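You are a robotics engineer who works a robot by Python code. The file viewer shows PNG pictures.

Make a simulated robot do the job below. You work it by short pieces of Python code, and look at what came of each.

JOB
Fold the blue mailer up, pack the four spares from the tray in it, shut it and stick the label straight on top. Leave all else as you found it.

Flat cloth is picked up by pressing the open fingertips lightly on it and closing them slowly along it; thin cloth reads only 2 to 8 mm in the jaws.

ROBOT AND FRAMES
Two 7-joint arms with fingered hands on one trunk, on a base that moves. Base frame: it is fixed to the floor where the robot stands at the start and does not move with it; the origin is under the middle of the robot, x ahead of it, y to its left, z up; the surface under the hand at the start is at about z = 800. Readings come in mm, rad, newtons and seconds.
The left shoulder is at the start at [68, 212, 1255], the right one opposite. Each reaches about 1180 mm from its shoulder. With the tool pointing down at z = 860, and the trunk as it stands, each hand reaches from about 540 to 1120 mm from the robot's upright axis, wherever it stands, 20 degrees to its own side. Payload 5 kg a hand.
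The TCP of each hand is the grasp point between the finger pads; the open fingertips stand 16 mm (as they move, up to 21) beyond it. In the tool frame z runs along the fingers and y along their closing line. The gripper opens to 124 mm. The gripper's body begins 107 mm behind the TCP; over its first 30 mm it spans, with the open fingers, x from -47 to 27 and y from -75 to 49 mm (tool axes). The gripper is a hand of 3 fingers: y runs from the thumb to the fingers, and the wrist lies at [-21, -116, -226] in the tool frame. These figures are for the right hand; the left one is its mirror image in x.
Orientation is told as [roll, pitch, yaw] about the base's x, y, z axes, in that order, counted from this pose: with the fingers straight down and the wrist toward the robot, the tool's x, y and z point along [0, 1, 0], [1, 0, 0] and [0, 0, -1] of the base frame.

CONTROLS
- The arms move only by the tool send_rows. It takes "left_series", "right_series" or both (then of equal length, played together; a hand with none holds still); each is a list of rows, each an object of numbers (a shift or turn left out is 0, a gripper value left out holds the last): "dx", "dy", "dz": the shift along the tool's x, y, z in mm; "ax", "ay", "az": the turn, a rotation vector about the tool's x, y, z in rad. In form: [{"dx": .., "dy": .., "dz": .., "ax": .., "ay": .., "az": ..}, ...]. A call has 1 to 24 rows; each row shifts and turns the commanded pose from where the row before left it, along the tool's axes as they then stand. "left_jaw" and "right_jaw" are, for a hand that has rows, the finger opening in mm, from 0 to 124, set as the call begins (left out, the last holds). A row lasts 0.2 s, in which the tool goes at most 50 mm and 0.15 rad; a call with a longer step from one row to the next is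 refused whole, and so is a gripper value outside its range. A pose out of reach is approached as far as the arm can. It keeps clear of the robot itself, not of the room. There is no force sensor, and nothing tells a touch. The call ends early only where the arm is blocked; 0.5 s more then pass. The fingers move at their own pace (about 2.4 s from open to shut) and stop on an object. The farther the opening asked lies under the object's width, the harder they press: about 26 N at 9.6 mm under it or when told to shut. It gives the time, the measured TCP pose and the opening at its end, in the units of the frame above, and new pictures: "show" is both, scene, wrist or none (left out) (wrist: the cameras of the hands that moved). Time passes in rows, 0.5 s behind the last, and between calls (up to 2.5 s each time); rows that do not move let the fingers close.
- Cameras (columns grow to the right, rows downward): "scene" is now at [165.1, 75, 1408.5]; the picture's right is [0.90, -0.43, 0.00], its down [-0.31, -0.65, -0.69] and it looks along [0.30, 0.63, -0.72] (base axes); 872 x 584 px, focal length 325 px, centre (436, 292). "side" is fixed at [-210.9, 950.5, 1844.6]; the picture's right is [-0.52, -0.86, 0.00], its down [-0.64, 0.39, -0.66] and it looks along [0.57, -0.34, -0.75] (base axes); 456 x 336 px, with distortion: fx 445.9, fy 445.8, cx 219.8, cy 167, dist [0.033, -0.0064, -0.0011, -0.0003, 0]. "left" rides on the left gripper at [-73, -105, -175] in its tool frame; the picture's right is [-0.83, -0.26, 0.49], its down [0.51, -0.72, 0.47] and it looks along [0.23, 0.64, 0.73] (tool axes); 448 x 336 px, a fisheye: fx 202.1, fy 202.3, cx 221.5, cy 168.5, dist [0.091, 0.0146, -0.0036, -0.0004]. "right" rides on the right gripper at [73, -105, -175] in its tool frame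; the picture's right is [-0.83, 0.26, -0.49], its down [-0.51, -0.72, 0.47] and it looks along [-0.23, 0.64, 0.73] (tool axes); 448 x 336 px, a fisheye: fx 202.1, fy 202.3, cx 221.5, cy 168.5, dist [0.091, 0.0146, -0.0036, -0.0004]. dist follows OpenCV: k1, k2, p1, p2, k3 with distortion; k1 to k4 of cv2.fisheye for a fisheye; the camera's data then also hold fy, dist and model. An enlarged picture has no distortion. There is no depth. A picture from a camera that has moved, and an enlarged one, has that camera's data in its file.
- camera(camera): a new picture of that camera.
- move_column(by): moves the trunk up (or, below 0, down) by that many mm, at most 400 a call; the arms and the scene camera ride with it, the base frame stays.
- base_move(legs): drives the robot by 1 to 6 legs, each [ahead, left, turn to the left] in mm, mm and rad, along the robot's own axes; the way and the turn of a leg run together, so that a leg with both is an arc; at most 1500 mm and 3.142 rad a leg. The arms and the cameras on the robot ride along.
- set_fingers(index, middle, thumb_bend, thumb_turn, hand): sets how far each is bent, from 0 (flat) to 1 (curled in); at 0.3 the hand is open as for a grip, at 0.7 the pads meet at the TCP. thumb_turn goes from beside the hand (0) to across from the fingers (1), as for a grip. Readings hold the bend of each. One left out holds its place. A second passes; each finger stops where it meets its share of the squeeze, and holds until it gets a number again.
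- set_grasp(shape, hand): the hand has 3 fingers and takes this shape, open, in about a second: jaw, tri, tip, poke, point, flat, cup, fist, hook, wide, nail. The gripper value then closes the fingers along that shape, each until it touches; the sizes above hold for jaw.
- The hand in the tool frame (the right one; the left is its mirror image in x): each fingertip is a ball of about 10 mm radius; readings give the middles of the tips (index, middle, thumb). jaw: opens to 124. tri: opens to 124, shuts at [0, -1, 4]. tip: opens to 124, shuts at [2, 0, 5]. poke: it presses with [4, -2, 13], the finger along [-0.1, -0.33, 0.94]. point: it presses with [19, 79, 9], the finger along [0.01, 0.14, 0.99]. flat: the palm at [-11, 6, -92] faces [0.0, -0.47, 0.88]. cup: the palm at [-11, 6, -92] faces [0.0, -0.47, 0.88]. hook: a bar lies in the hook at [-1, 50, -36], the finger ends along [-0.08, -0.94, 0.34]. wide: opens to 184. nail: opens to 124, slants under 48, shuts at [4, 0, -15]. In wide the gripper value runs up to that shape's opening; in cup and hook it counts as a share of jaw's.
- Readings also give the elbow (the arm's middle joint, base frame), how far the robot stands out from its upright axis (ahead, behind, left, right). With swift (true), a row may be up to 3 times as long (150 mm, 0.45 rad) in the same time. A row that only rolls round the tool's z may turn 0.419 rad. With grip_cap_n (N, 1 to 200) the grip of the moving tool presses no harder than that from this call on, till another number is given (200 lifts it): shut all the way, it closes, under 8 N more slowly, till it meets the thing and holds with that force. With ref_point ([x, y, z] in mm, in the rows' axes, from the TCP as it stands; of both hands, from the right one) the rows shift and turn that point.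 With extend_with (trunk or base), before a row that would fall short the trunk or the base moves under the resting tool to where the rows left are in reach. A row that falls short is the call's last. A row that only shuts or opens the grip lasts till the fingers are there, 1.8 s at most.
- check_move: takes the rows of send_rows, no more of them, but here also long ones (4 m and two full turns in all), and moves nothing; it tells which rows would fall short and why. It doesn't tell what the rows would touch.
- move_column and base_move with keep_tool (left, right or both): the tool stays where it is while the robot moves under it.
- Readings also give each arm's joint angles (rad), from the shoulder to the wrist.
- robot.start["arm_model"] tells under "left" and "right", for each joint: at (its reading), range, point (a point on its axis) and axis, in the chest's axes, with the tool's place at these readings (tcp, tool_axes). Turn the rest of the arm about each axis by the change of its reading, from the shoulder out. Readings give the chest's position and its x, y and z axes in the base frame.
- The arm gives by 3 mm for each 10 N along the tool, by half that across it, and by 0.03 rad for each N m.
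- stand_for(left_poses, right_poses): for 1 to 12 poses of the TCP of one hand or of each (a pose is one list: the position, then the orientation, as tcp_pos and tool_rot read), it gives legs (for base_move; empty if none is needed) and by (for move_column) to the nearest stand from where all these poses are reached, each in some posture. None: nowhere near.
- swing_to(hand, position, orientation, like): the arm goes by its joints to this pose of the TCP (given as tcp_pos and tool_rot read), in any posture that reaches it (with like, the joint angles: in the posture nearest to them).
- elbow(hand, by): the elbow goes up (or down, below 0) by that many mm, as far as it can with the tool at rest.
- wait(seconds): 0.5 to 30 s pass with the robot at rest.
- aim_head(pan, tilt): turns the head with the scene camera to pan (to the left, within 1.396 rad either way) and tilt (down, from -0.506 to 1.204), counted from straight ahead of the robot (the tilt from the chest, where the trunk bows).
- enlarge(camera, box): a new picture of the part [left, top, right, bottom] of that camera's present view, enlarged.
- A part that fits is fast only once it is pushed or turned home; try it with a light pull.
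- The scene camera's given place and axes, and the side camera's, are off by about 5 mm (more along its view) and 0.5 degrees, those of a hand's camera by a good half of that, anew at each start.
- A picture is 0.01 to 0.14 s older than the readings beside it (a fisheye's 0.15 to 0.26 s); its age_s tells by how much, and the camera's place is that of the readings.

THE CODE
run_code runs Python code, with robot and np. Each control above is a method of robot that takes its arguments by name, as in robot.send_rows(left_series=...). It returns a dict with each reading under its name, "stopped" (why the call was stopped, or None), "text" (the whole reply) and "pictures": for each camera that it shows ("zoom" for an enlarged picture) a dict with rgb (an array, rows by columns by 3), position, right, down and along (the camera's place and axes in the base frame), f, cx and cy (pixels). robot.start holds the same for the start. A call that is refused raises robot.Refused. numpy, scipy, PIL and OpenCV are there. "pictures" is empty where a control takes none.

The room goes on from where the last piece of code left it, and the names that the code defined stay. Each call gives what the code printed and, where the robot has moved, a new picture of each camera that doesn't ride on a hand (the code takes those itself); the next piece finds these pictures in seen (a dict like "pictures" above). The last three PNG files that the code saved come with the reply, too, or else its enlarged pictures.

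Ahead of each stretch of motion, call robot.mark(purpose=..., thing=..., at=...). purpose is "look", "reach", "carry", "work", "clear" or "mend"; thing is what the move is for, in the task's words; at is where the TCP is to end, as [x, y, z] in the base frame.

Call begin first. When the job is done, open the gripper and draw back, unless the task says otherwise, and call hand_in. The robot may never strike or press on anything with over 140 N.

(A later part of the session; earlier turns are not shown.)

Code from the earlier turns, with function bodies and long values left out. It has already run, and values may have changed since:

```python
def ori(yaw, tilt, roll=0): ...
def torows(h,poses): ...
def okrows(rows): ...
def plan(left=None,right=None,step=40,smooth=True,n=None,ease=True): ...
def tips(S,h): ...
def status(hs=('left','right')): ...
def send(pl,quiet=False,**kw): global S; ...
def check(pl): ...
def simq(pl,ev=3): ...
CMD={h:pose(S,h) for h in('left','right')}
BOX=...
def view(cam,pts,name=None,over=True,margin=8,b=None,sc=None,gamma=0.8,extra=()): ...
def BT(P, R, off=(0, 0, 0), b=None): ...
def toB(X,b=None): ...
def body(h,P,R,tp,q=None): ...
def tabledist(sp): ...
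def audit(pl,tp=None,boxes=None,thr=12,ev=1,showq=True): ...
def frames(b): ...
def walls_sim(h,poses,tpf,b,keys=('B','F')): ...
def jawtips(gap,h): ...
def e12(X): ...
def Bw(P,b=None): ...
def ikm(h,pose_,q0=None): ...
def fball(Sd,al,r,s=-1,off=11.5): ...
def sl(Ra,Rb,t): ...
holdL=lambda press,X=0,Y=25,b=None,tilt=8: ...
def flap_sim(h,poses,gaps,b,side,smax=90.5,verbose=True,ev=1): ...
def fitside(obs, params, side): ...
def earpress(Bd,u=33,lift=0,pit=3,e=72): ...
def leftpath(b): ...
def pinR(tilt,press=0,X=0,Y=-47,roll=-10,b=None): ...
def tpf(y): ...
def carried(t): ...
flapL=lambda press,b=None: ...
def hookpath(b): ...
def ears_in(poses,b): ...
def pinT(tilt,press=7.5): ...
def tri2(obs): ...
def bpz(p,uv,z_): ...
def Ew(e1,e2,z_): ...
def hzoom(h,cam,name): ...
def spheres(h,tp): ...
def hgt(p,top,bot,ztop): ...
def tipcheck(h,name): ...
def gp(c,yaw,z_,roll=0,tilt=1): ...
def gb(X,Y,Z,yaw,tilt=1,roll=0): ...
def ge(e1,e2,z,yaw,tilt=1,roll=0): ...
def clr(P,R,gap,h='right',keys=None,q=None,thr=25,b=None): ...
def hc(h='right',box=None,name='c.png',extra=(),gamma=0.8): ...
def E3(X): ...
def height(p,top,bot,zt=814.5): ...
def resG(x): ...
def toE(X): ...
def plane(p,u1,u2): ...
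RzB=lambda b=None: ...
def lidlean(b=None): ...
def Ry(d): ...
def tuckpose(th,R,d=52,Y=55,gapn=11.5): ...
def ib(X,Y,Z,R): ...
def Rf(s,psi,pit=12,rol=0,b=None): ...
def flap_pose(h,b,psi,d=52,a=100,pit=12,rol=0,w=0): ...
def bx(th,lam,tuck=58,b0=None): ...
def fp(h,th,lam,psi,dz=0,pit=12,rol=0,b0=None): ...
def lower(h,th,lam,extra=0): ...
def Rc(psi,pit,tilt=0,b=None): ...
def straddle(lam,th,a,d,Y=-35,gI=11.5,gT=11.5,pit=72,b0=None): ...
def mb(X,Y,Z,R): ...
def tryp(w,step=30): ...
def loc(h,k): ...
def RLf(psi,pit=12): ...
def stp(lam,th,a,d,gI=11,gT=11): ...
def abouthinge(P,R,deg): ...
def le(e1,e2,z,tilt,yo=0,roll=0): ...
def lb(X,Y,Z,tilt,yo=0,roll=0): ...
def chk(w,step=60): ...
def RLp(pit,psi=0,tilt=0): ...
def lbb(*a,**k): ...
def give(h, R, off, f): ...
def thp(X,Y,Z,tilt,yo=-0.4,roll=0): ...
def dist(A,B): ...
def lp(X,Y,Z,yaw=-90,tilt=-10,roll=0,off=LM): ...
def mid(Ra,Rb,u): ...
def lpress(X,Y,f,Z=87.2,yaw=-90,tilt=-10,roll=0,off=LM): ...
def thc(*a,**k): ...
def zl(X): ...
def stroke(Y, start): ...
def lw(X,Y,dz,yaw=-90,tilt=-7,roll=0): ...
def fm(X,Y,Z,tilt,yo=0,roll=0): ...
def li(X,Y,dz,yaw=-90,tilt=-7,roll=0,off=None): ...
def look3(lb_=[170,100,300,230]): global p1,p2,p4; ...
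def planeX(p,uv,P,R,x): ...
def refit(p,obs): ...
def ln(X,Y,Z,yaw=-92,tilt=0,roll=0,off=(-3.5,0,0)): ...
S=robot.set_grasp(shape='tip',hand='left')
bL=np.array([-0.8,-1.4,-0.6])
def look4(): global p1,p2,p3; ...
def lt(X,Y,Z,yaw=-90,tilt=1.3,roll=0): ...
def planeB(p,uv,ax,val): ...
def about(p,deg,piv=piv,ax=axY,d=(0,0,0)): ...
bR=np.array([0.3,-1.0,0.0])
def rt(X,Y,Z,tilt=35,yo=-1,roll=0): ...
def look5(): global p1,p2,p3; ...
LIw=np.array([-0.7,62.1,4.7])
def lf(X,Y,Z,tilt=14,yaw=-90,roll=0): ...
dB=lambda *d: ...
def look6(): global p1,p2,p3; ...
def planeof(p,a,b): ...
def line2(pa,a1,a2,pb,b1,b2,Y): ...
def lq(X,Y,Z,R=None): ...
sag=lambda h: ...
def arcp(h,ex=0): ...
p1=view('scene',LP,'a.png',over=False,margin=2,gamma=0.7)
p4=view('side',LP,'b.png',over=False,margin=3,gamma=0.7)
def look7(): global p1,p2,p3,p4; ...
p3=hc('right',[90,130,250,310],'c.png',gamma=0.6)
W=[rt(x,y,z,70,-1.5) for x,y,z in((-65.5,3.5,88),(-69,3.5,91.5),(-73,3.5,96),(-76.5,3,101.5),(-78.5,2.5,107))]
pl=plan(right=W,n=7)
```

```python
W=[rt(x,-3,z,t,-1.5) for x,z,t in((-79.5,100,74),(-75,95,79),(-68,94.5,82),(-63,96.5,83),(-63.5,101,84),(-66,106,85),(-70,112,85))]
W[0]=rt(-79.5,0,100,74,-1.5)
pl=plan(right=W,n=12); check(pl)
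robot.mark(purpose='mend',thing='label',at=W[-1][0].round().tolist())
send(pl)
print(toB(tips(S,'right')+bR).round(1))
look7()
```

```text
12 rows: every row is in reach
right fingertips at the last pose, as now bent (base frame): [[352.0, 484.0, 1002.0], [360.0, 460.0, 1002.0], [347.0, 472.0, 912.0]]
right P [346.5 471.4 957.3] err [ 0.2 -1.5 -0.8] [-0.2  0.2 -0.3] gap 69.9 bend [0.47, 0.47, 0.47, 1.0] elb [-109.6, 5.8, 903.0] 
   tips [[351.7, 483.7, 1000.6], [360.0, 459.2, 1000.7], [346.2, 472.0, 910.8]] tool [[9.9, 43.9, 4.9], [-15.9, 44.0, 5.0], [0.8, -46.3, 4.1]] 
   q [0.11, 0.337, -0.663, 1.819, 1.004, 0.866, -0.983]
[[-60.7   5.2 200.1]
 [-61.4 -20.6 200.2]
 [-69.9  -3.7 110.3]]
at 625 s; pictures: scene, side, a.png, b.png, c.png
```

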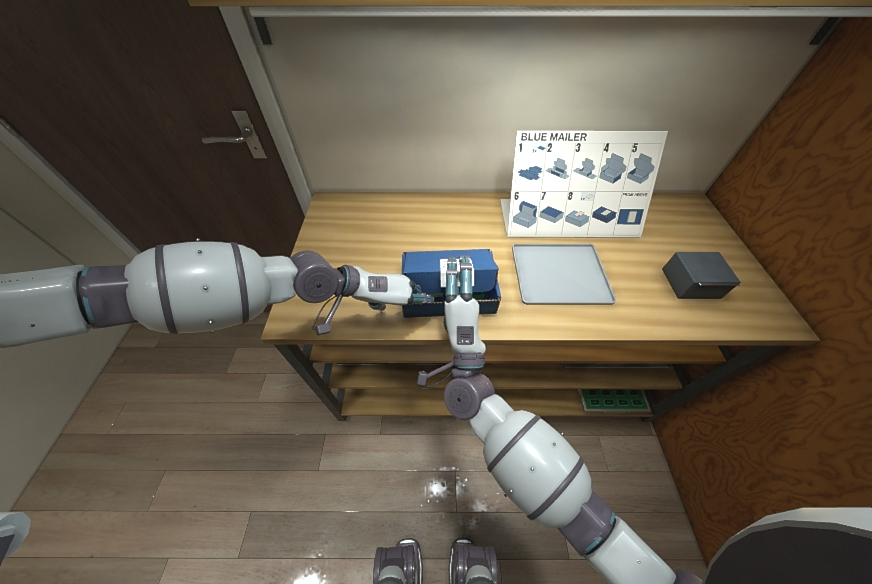

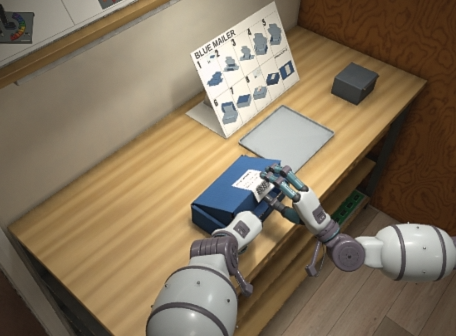

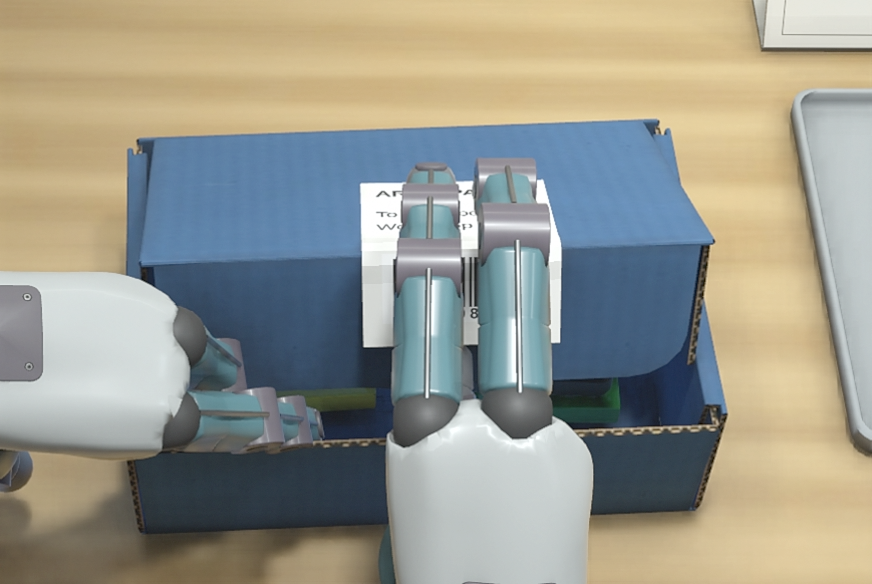

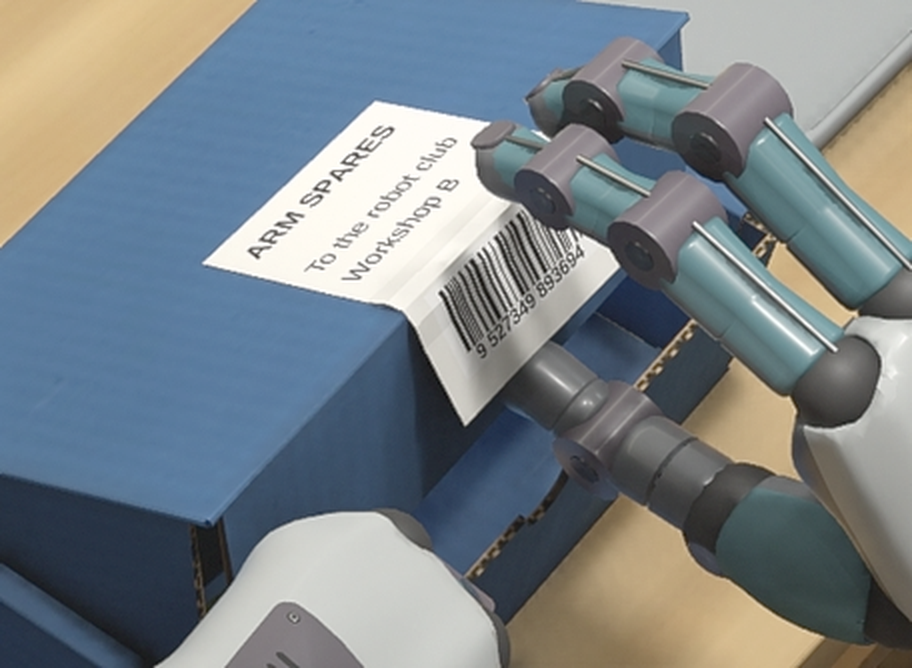

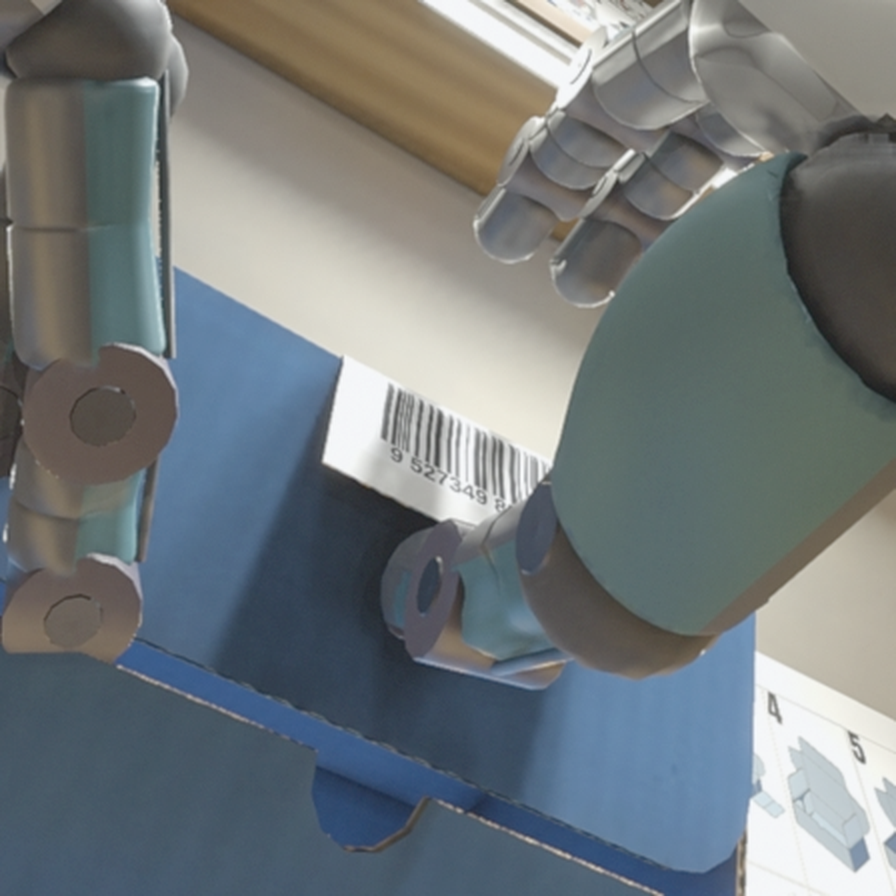

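```python
for nm,ob in(('farL',[(p1,(360,184)),(p4,(202,264))]),('foldL',[(p1,(361,254)),(p4,(407,314)),(p3,(344,355))]),('foldL sr',[(p1,(361,254)),(p3,(344,355))]),('endL',[(p1,(364,347)),(p4,(466,426)),(p3,(322,461))]),('endL sr',[(p1,(364,347)),(p3,(322,461))]),('notchL',[(p4,(520,515)),(p3,(316,750))])):
    X,e=tri2(ob); print(nm,toB(X).round(1),round(e,1))
print('tuck tip',line2(p1,(370,385),(640,376),p3,(140,642),(690,870),0).round(1))
p2=hc('left',[150,80,270,200],'b.png',gamma=0.6)
print(toB(tips(S,'left')+bL).round(1))
```

```text
farL [ 20.8  24.9 116.5] 0.0
foldL [-47.6  28.2 151.3] 0.7
foldL sr [-47.   28.4 151.1] 0.1
endL [-68.9  28.1 120.7] 0.8
endL sr [-68.3  28.3 120.5] 0.5
notchL [-80.6  13.   74.5] 0.3
tuck tip [-57.6  -0.   80.9]
[[-68.9  52.8  67.2]
 [-77.1 130.9 112.9]
 [-64.2 175.3  40.9]]
at 625 s; pictures: b.png
```

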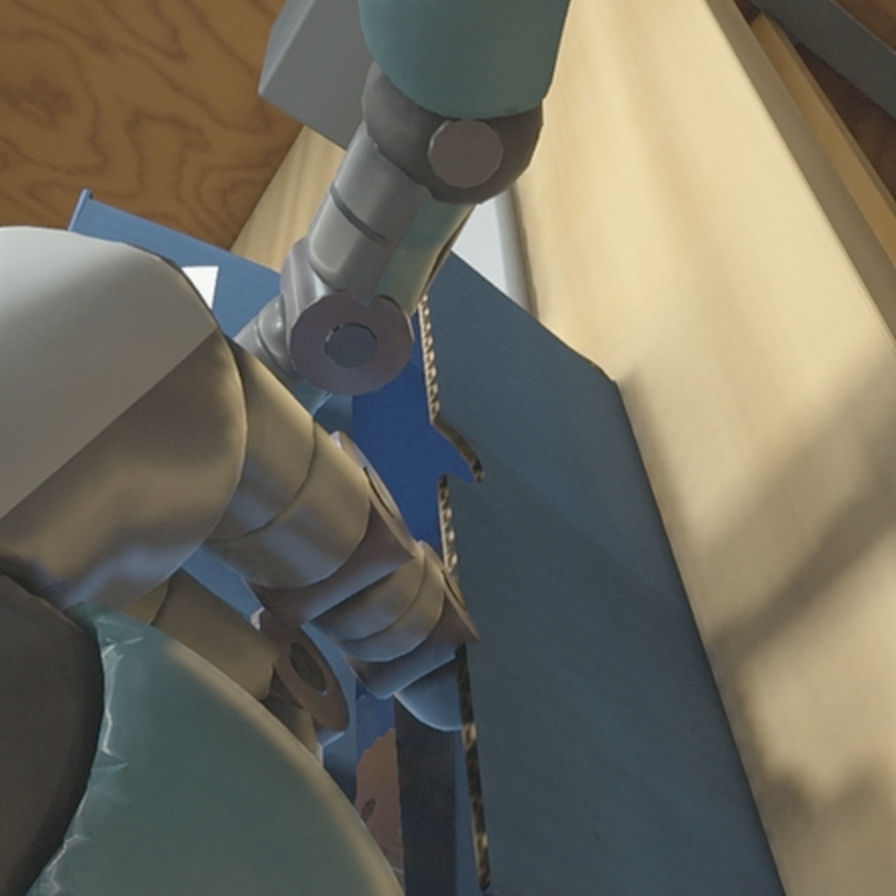

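```python
TH26=np.array([0.3,-24,4.1])
def rt2(X,Y,Z,tilt,yo=-1.5,roll=0,off=TH26): P,R=BT([X,Y,Z],ori(yo,tilt,roll),off); return (P-bR,R)
for tl_ in(100,108,115):
    W=[rt2(-64,-4,103,tl_),rt2(-56,-4,118,tl_)]
    pl=plan(right=W,n=10); check(pl)
    BX=dict(BOX); BX.update(lid=58,z=799.6,B=86,tuck=113)
    audit(pl,tp={'right':lambda i:jawtips(max(26,70-10*(i+1)),'right')},boxes=[BX]*10,thr=10,ev=3)
    P,R=W[-1]; sp=body('right',P,R,jawtips(26,'right'),simq(pl,0)['right'][-1]); print(tl_,tabledist(sp))
```

```text
10 rows: every row is in reach
right fingertips at the last pose, as now bent (base frame): [[347.0, 481.0, 986.0], [355.0, 457.0, 986.0], [364.0, 477.0, 897.0]]
0 l F -7 index; l tuck 3 middle; r tuck 6 thumb
3 l F -7 index; l tuck 3 middle; r tuck 3 thumb
6 l F -7 index; l tuck 3 middle; r F 8 thumb; r tuck 0 thumb
9 l F -7 index; l tuck 3 middle; r tuck -4 thumb
right q end [ 0.23  0.33 -0.76  1.56  0.78  1.2  -0.75] min margin 0.72 j 4 elb [-60.  27. 908.]
100 (np.float64(41.016082757391146), 'wrist')
10 rows: every row is in reach
right fingertips at the last pose, as now bent (base frame): [[338.0, 478.0, 984.0], [346.0, 454.0, 984.0], [366.0, 478.0, 898.0]]
0 l F -7 index; l tuck 3 middle; r tuck 7 thumb
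3 l F -7 index; l tuck 3 middle; r tuck 4 thumb
6 l F -7 index; l tuck 3 middle; r F 6 thumb; r tuck 1 thumb
9 hands 39 index/thumb; l F -7 index; l tuck 3 middle; r F 9 thumb; r tuck -4 thumb
right q end [ 0.28  0.31 -0.78  1.44  0.69  1.36 -0.68] min margin 0.62 j 6 elb [-41.  45. 908.]
108 (np.float64(20.14998047138586), 'wrist')
10 rows: every row is in reach
right fingertips at the last pose, as now bent (base frame): [[331.0, 475.0, 981.0], [339.0, 452.0, 981.0], [369.0, 479.0, 899.0]]
0 l F -7 index; l tuck 3 middle; r tuck 7 thumb
3 l F -7 index; l tuck 3 middle; r tuck 5 thumb
6 l F -7 index; l tuck 3 middle; r F 3 thumb; r tuck 1 thumb
9 hands 38 index/thumb; l F -7 index; l tuck 3 middle; r table 2 wrist; r F 5 thumb; r tuck -4 thumb
right q end [ 0.33  0.28 -0.8   1.33  0.62  1.5  -0.63] min margin 0.49 j 6 elb [-24.  64. 909.]
115 (np.float64(2.467053197294014), 'wrist')
at 625 s; pictures: scene, side
```

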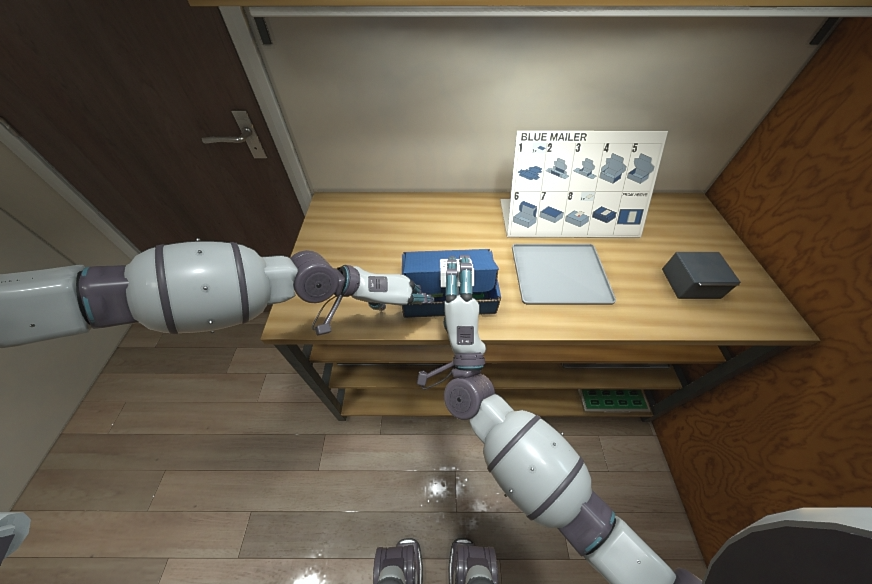

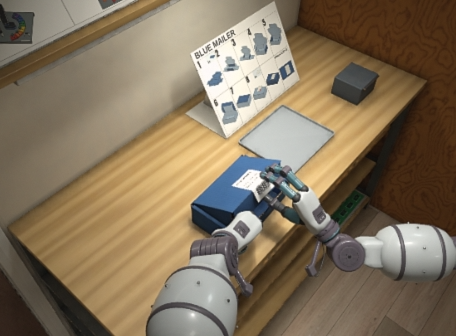

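```python
tho=lambda g: np.array([0.3,-(g/2+11),4.1])
plr=[rt2(x,-4,z,t,off=tho(g)) for x,z,t,g in((-69.5,105,87,50),(-68,104.5,91,38),(-66.5,105,95,28),(-65,106,98,26),(-64,107.5,100,26))]
print(okrows(torows('right',plr)))
robot.mark(purpose='mend',thing='label',at=plr[-1][0].round().tolist())
send({'right':plr},right_jaw=26)
print(toB(tips(S,'right')+bR).round(1))
look7()
```

```text
True
right P [344.1 471.  931.9] err [-0.   0.1  1. ] [-0.3  0.1  0.1] gap 25.9 bend [0.62, 0.62, 0.61, 1.0] elb [-62.3, 24.7, 908.8] 
   tips [[342.0, 479.9, 954.3], [348.8, 456.0, 955.6], [351.0, 473.2, 909.4]] tool [[9.0, 21.9, 4.7], [-15.8, 23.4, 3.6], [-0.1, -23.4, 3.3]] 
   q [0.222, 0.339, -0.768, 1.555, 0.77, 1.213, -0.747]
[[-71.1   5.1 153.8]
 [-73.1 -19.7 155.1]
 [-65.   -4.3 108.9]]
at 627 s; pictures: scene, side, a.png, b.png, c.png
```

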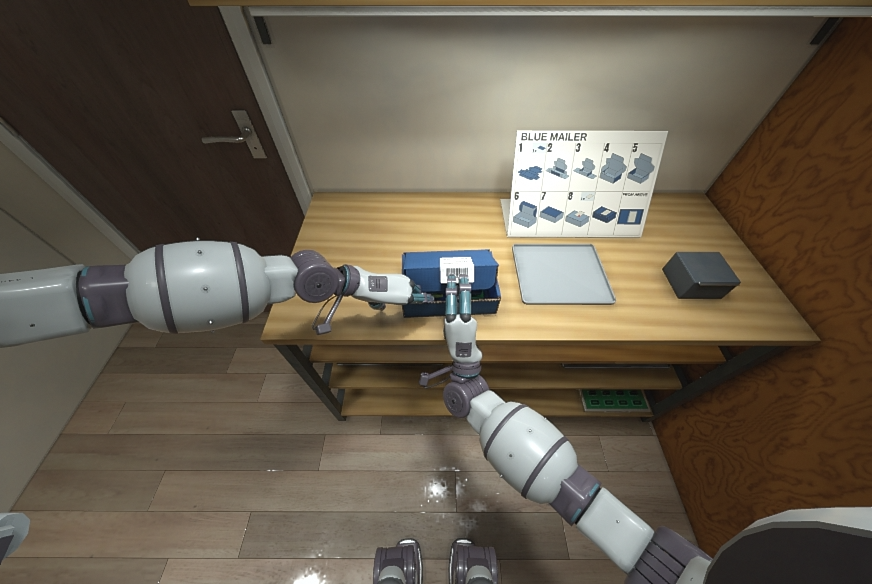

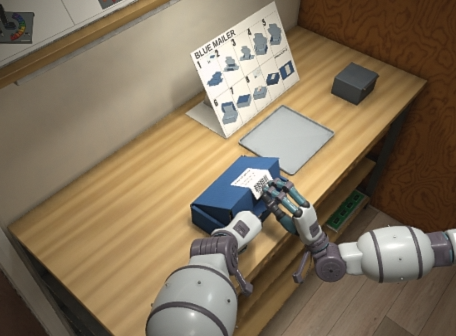

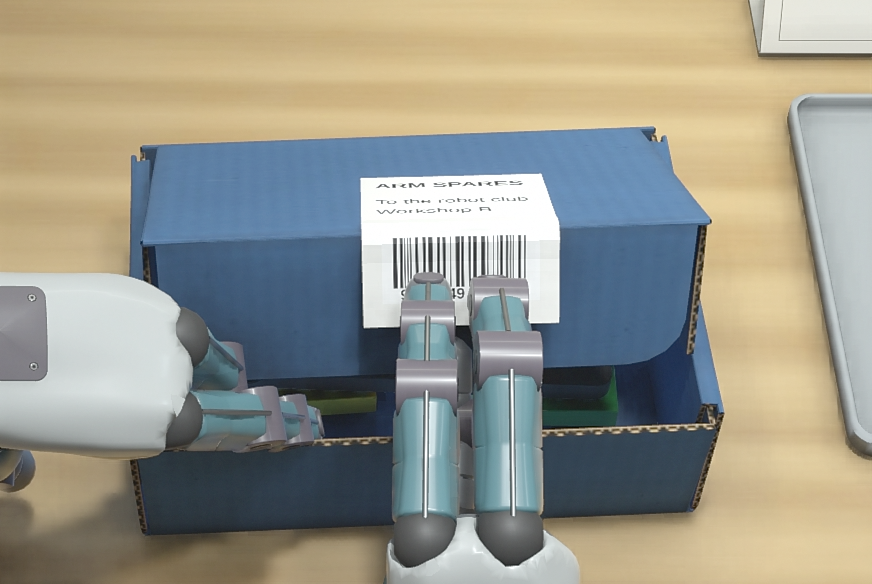

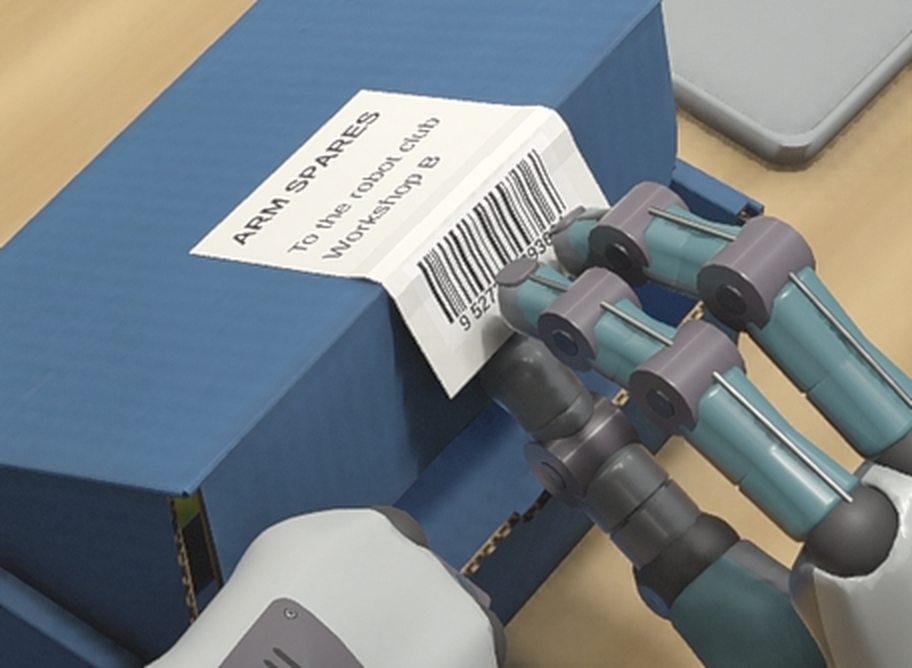

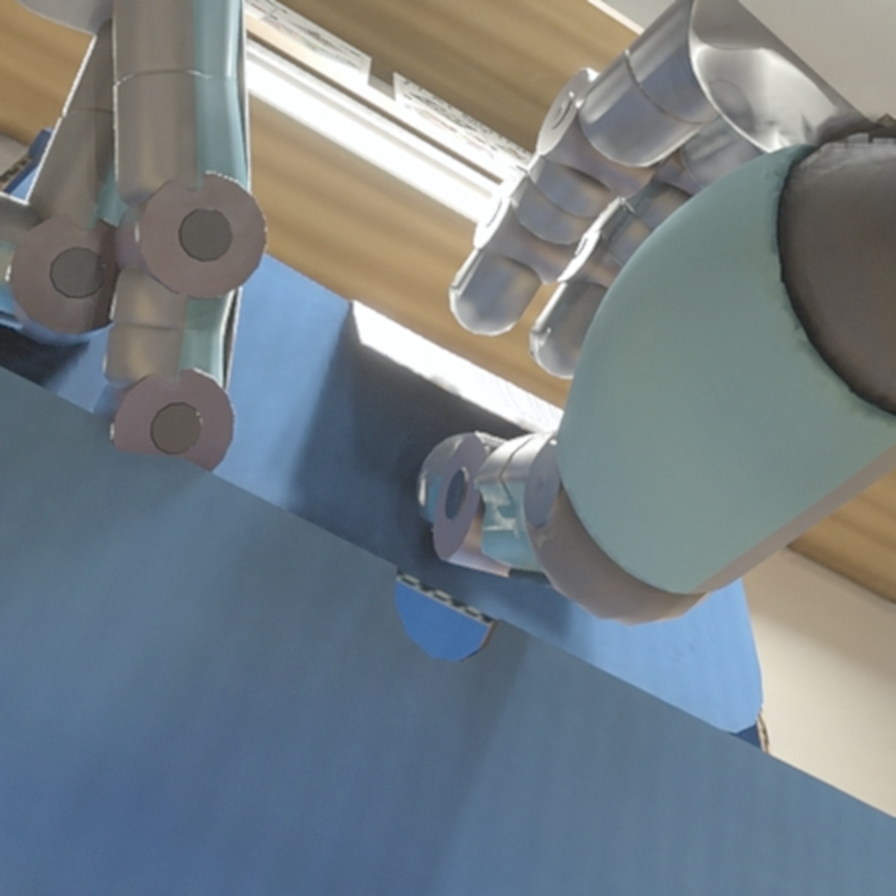

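```python
for nm,ob in(('farL',[(p1,(360,179)),(p4,(189,252))]),('foldL',[(p1,(361,234)),(p4,(381,282)),(p3,(354,300))]),('foldL sr',[(p1,(361,234)),(p3,(354,300))]),('endL',[(p1,(364,327)),(p4,(449,399)),(p3,(360,343))]),('endL sr',[(p1,(364,327)),(p3,(360,343))]),('notchL',[(p4,(516,515)),(p3,(397,568))])):
    X,e=tri2(ob); print(nm,toB(X).round(1),round(e,1))
print('tuck tip',line2(p1,(250,379),(600,366),p3,(398,574),(735,732),0).round(1))
X,e=tri2([(p4,(520,368)),(p3,(463,480))]); print('ball',toB(X).round(1),e)
```

```text
farL [ 25.2  25.  117.9] 0.3
foldL [-38.3  28.4 155.9] 1.8
foldL sr [-38.   29.1 155. ] 0.9
endL [-61.7  28.6 126.1] 2.6
endL sr [-60.5  29.3 125.5] 1.5
notchL [-78.7  14.2  73.2] 1.7
tuck tip [-53.7  -0.   84.8]
ball [-62.8  -3.6 107.3] 3.0523198335331374
at 627 s; pictures: none, as the robot has not moved
```

```python
plr=[rt2(x,-5,z,t) for x,z,t in((-61,109.5,101.5),(-56.5,113,103),(-53,116.5,104.3),(-51,119,105))]
robot.mark(purpose='mend',thing='label',at=plr[-1][0].round().tolist())
send({'right':plr},grip_cap_n=12)
print(toB(tips(S,'right')+bR).round(1))
look7()
```

```text
right P [354.2 473.4 940.2] err [-0.6 -0.5 -1.4] [-0.3 -0.  -0. ] gap 26.0 bend [0.62, 0.62, 0.61, 1.0] elb [-44.5, 38.8, 909.8] 
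   tips [[350.2, 481.7, 962.5], [356.8, 457.7, 963.8], [362.3, 477.0, 919.0]] tool [[9.0, 21.9, 4.7], [-15.8, 23.4, 3.6], [0.9, -22.8, 3.1]] 
   q [0.269, 0.321, -0.771, 1.489, 0.719, 1.288, -0.707]
[[-62.8   3.9 162. ]
 [-64.9 -20.9 163.3]
 [-53.   -4.7 118.5]]
at 628 s; pictures: scene, side, a.png, b.png, c.png
```

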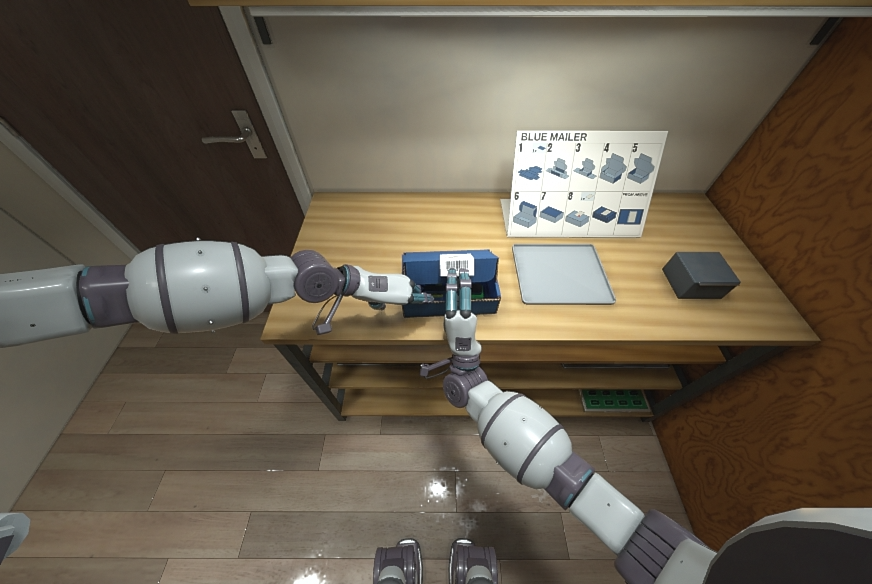

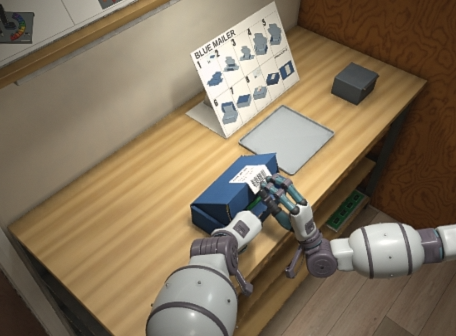

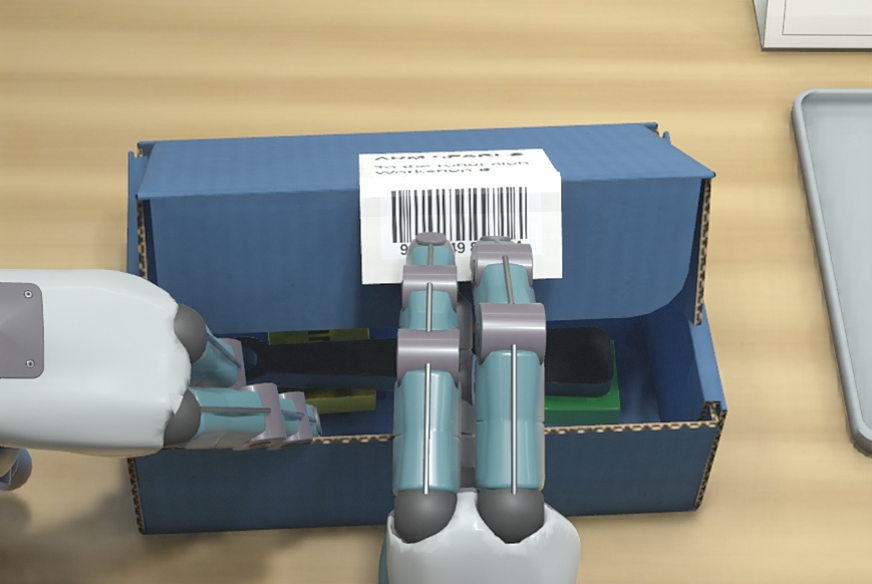

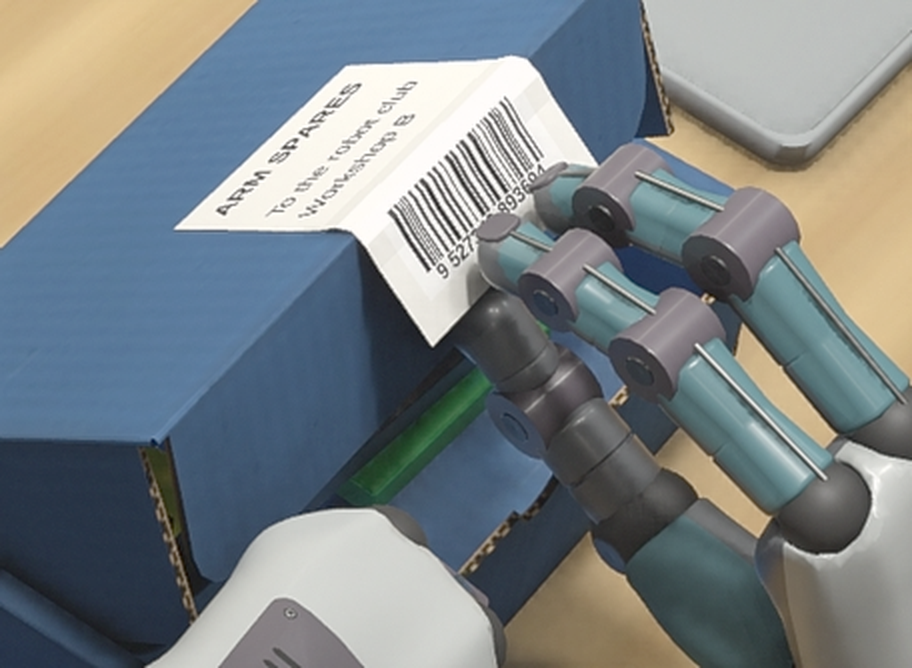

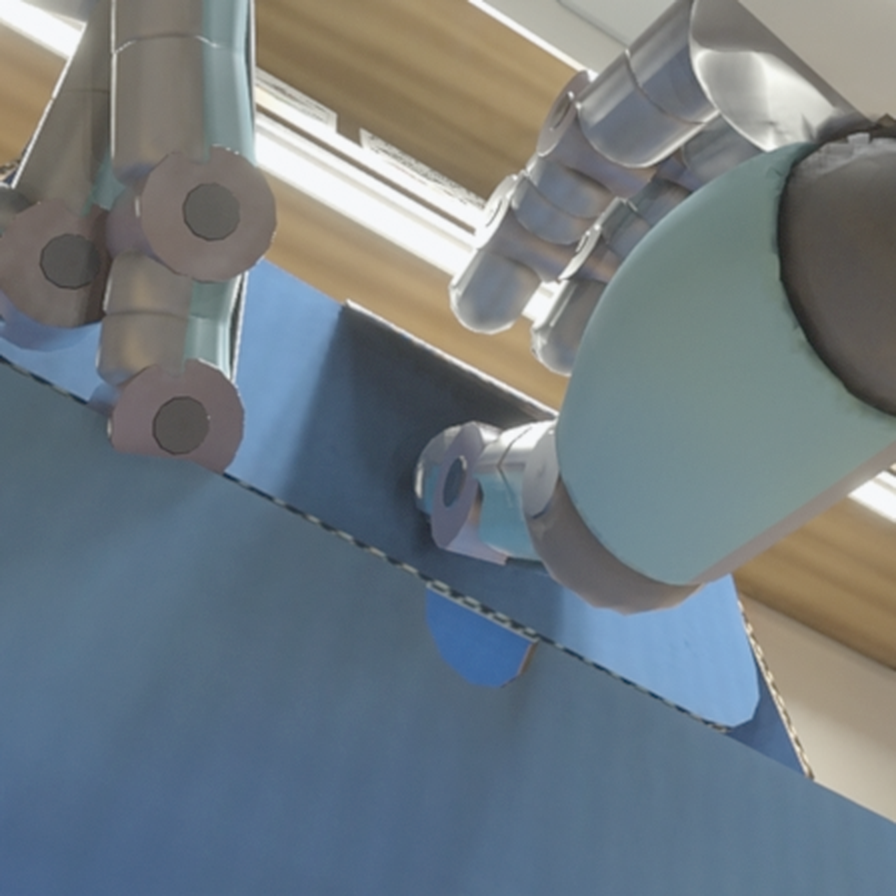

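```python
refit(p1,{'BLs':(128,152),'BRs':(670,132),'FRs':(726,413),'FLb':(142,534),'FRb':(694,511)})
for nm,ob in(('farL',[(p1,(359,154)),(p4,(174,229))]),('foldL',[(p1,(360,186)),(p4,(354,231))]),('endL',[(p1,(362,284)),(p4,(431,347)),(p3,(349,301))]),('endL sr',[(p1,(362,284)),(p3,(349,301))]),('lidFL',[(p1,(136,196)),(p4,(157,444))]),('notchL',[(p4,(516,515)),(p3,(427,587))])):
    X,e=tri2(ob); print(nm,toB(X).round(1),round(e,1))
print('tuck tip',line2(p1,(240,332),(630,316),p3,(225,474),(725,728),0).round(1))
print('hinge',toB(bpz(p1,(158,141),876)).round(1),toB(bpz(p1,(650,124),876)).round(1))
print(toB(tips(S,'left')+bL).round(1),toB(tips(S,'right')+bR).round(1))
```

```text
BOX [410.5 500.7] 20.87 res 1.3
farL [ 30.5  22.9 124.2] 0.0
foldL [-30.1  26.4 171.4] 0.3
endL [-55.3  29.1 144. ] 4.7
endL sr [-54.2  30.2 142.8] 3.3
lidFL [-31.1 111.8 170.8] 0.4
notchL [-78.8  11.8  72.2] 1.1
tuck tip [-41.1  -0.   98.4]
hinge [ 89.1 110.5  75.5] [  88.3 -114.4   75.5]
[[-65.7  54.7  65.6]
 [-73.8 130.9 112.6]
 [-60.8 175.4  40.7]] [[-63.1   2.7 162. ]
 [-65.5 -22.1 163.3]
 [-53.5  -6.  118.5]]
at 628 s; pictures: none, as the robot has not moved
```

```python
P,R=CMD['left']; b0=toB(P+R@LIw+bL); print(b0.round(1))
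Rn=lf(0,0,0,14)[1]
def lq2(X,Y,Z,u): return lq(X,Y,Z,mid(R,Rn,u))
W=[lq2(-69,55,72,0),lq2(-76,56,95,0),lq2(-80,62,150,0.3),lq2(-58,62,192,0.6),lq2(-15,58,190,0.9),lq2(15,55,163,1),lq2(20,55,151,1)]
pl=plan(left=W,n=13); check(pl)
BX=dict(BOX); BX.update(lid=56,z=799.6,B=83,tuck=120)
print({k:toB(frames(BX)[k][:3,3]).round() for k in('lid','tuck')})
audit(pl,boxes=[BX]*13,thr=10)
```

```text
[-69.5  54.   60. ]
13 rows: every row is in reach
left fingertips at the last pose, as now bent (base frame): [[410.0, 562.0, 951.0], [394.0, 639.0, 995.0], [367.0, 675.0, 923.0]]
{'lid': array([86.,  0., 73.]), 'tuck': array([-27.,   0., 171.])}
0 l F -4 index; r tuck 3 thumb
1 l F 2 index; r tuck 3 thumb
2 r tuck 3 thumb
3 r tuck 3 thumb
4 r tuck 3 thumb
5 hands 39 index/index; r tuck 3 thumb
6 r tuck 3 thumb
7 r tuck 3 thumb
8 l lid 9 index; l tuck 9 index; r tuck 3 thumb
9 r tuck 3 thumb
10 r tuck 3 thumb
11 l lid 9 index; r tuck 3 thumb
12 l lid 5 index; r tuck 3 thumb
left q end [ 1.4   0.78 -1.54  1.54  2.15 -0.79 -1.17] min margin 0.54 j 4 elb [ -48.  944. 1241.]
at 628 s; pictures: scene, side
```

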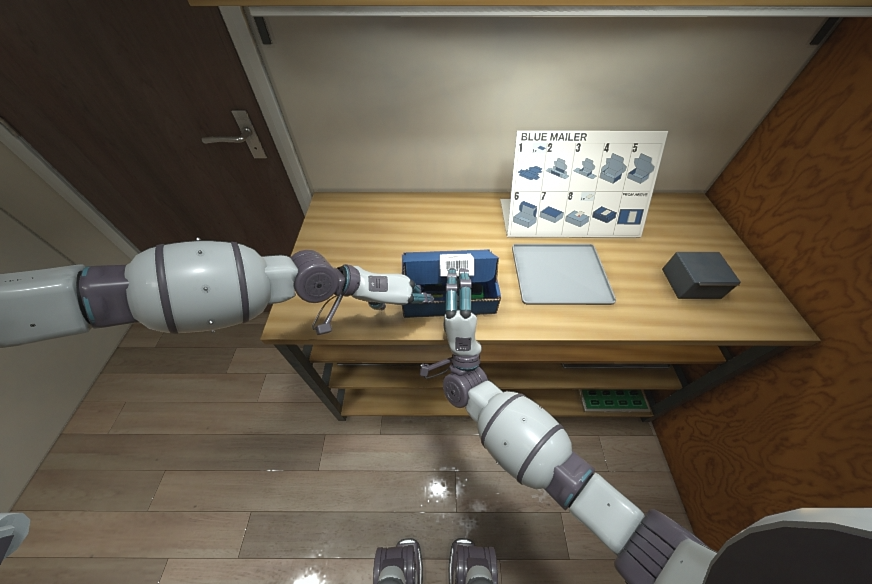

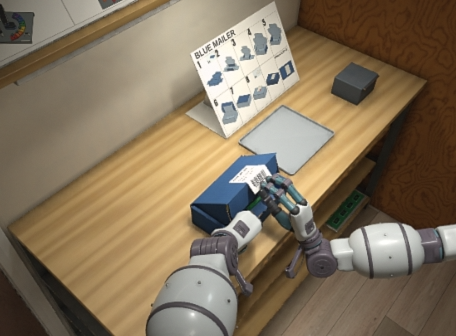

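```python
W=[lq2(-68,55,72,0),lq2(-73,56,95,0),lq2(-79,62,150,0.3),lq2(-58,62,195,0.6),lq2(-15,58,194,0.9),lq2(15,55,165,1),lq2(20,55,151,1)]
pl=plan(left=W,n=13)
robot.mark(purpose='mend',thing='lid',at=W[-1][0].round().tolist())
send(pl); status(('right',))
print(toB(tips(S,'left')+bL).round(1),toB(tips(S,'right')+bR).round(1))
def look8():
    global p1,p2,p3,p4
    p1=view('scene',[Bw([x,y,z]) for x in(-90,100) for y in(-135,135) for z in(0,150)],'a.png',over=False,margin=3,gamma=0.7)
    p3=hc('right',[140,130,290,300],'c.png',gamma=0.6); p2=hc('left',[150,60,350,260],'b.png',gamma=0.6)
look8()
```

```text
left P [388.6 618.6 942.5] err [-0.5  0.4  0.9] [ 0.1 -0.1 -0.1] gap 103.5 bend [0.35, 0.93, 0.37, 0.98] elb [-51.5, 943.0, 1234.0] 
   tips [[410.3, 561.5, 952.8], [394.9, 639.0, 997.1], [367.4, 675.1, 924.5]] tool [[0.1, 61.8, 4.8], [13.2, -3.2, -57.0], [0.2, -62.9, 2.9]] 
   q [1.379, 0.787, -1.515, 1.545, 2.126, -0.803, -1.161]
right P [357.  472.2 941.7] err [ 2.2 -1.7  0.1] [-0.3 -0.  -0.1] gap 24.5 bend [0.62, 0.62, 0.62, 1.0] elb [-44.0, 38.8, 905.8] 
   tips [[353.0, 480.5, 964.0], [359.6, 456.5, 965.3], [365.7, 475.8, 920.6]] tool [[9.0, 21.9, 4.7], [-15.8, 23.4, 3.6], [0.7, -22.8, 3.6]] 
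   q [0.271, 0.321, -0.771, 1.489, 0.721, 1.288, -0.707]
[[ 20.3  55.8 151.7]
 [ 33.5 133.8 196. ]
 [ 20.7 177.3 123.4]] [[-60.9   0.5 163.5]
 [-63.3 -24.2 164.8]
 [-50.8  -8.4 120.1]]
at 632 s; pictures: scene, side, a.png, c.png, b.png
```

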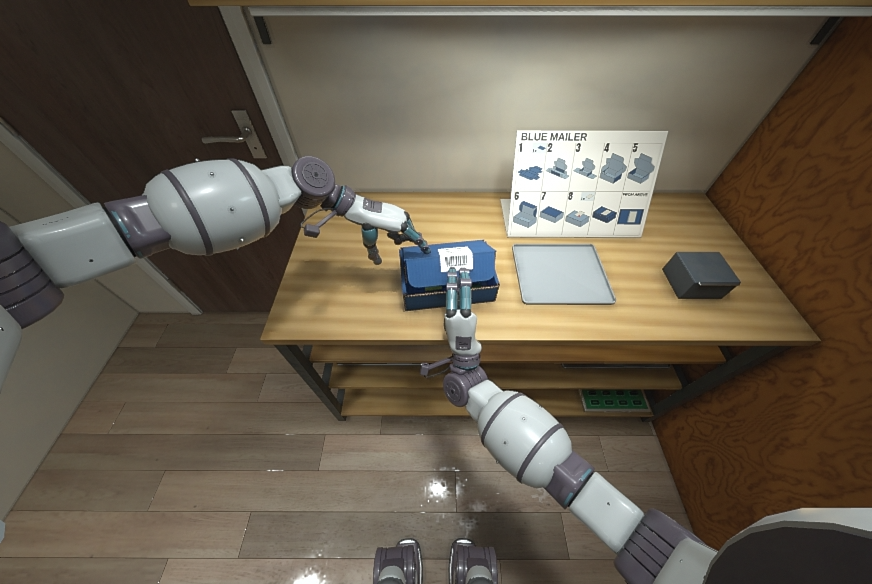

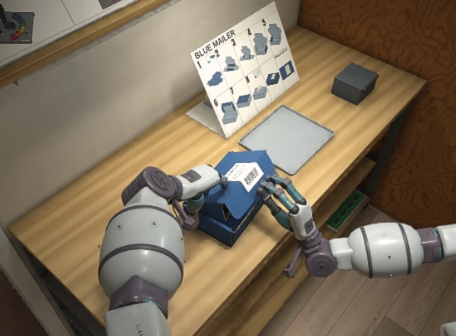

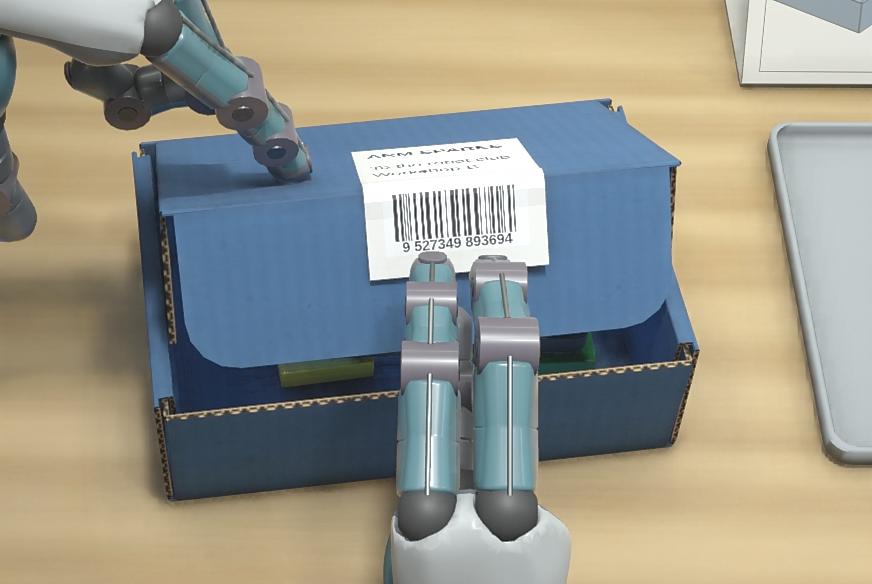

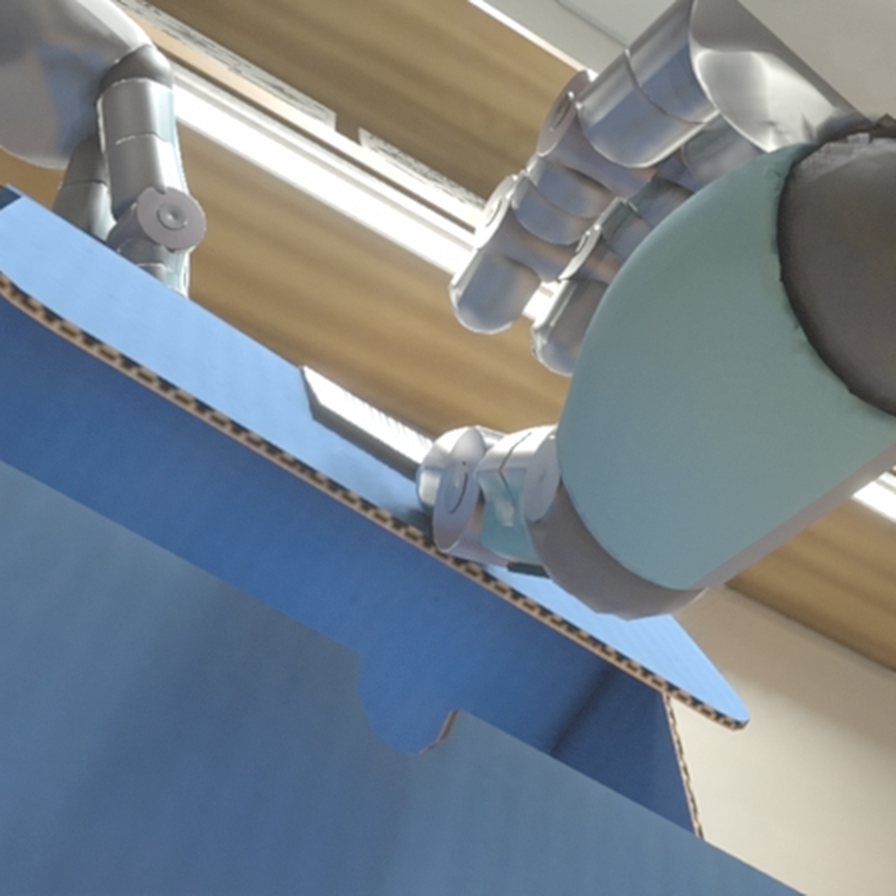

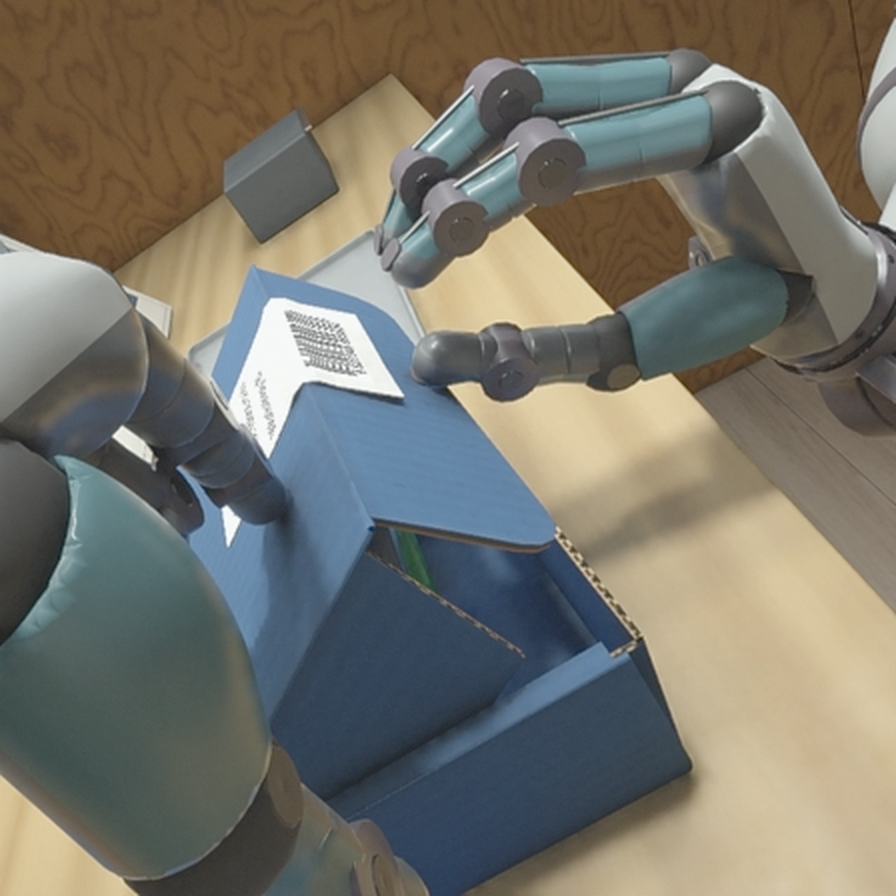

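```python
refit(p1,{'BLs':(132,152),'BRs':(621,106),'FRs':(699,351),'FLb':(169,500),'FRb':(675,445),'FLs':(154,406)})
p4=view('side',[Bw([x,y,z]) for x in(-110,30) for y in(-110,110) for z in(70,160)],'c.png',over=False,margin=3,gamma=0.7)
for nm,ob in(('farL',[(p1,(351,153)),(p2,(227,546))]),('foldL',[(p1,(361,193)),(p2,(308,382))]),('foldR',[(p1,(544,176)),(p2,(272,298))]),('endL',[(p1,(370,281)),(p2,(402,398))]),('endR',[(p1,(549,266)),(p2,(355,314))]),('lidFL',[(p1,(160,213)),(p2,(372,524))]),('lidFR',[(p1,(681,164)),(p2,(252,267))]),('wallFL',[(p1,(164,417)),(p2,(641,636))]),('FLb',[(p1,(169,500)),(p2,(692,766))]),('dustL',[(p1,(170,345)),(p2,(524,657))])):
    X,e=tri2(ob); print(nm,toB(X).round(1),round(e,1))
print('tuck tip',line2(p1,(235,368),(620,327),p2,(450,390),(555,535),0).round(1))
print('hinge',toB(bpz(p1,(155,141),876)).round(1),toB(bpz(p1,(600,99),876)).round(1))
print('ball',planeB(p2,(440,360),1,toB(tips(S,'right')[2])[1]).round(1))
print(toB(tips(S,'left')+bL).round(1),toB(tips(S,'right')+bR).round(1))
```

```text
BOX [438.  513.7] 25.65 res 1.4
farL [ 25.4  23.2 119.4] 0.3
foldL [-38.9  28.2 161.1] 0.9
foldR [-41.  -49.2 163. ] 0.6
endL [-62.8  27.4 133.1] 0.2
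endR [-66.4 -48.7 134.7] 0.4
lidFL [-38.4 112.3 161.2] 0.4
lidFR [ -38.1 -109.5  158.7] 0.6
wallFL [-81.3 120.9  77. ] 0.8
FLb [-74.6 123.8   1.8] 0.8
dustL [-49.6 114.6  87.5] 0.3
tuck tip [-80.8  -0.  106.7]
hinge [ 89.3 111.8  75.5] [  88.6 -112.3   75.5]
ball [-83.8  -2.9 118.4]
[[ -5.6  54.1 151.7]
 [ 14.  130.8 196. ]
 [  4.9 175.2 123.4]] [[-91.2   5.8 163.5]
 [-95.6 -18.6 164.8]
 [-81.8  -3.9 120.1]]
at 632 s; pictures: c.png
```

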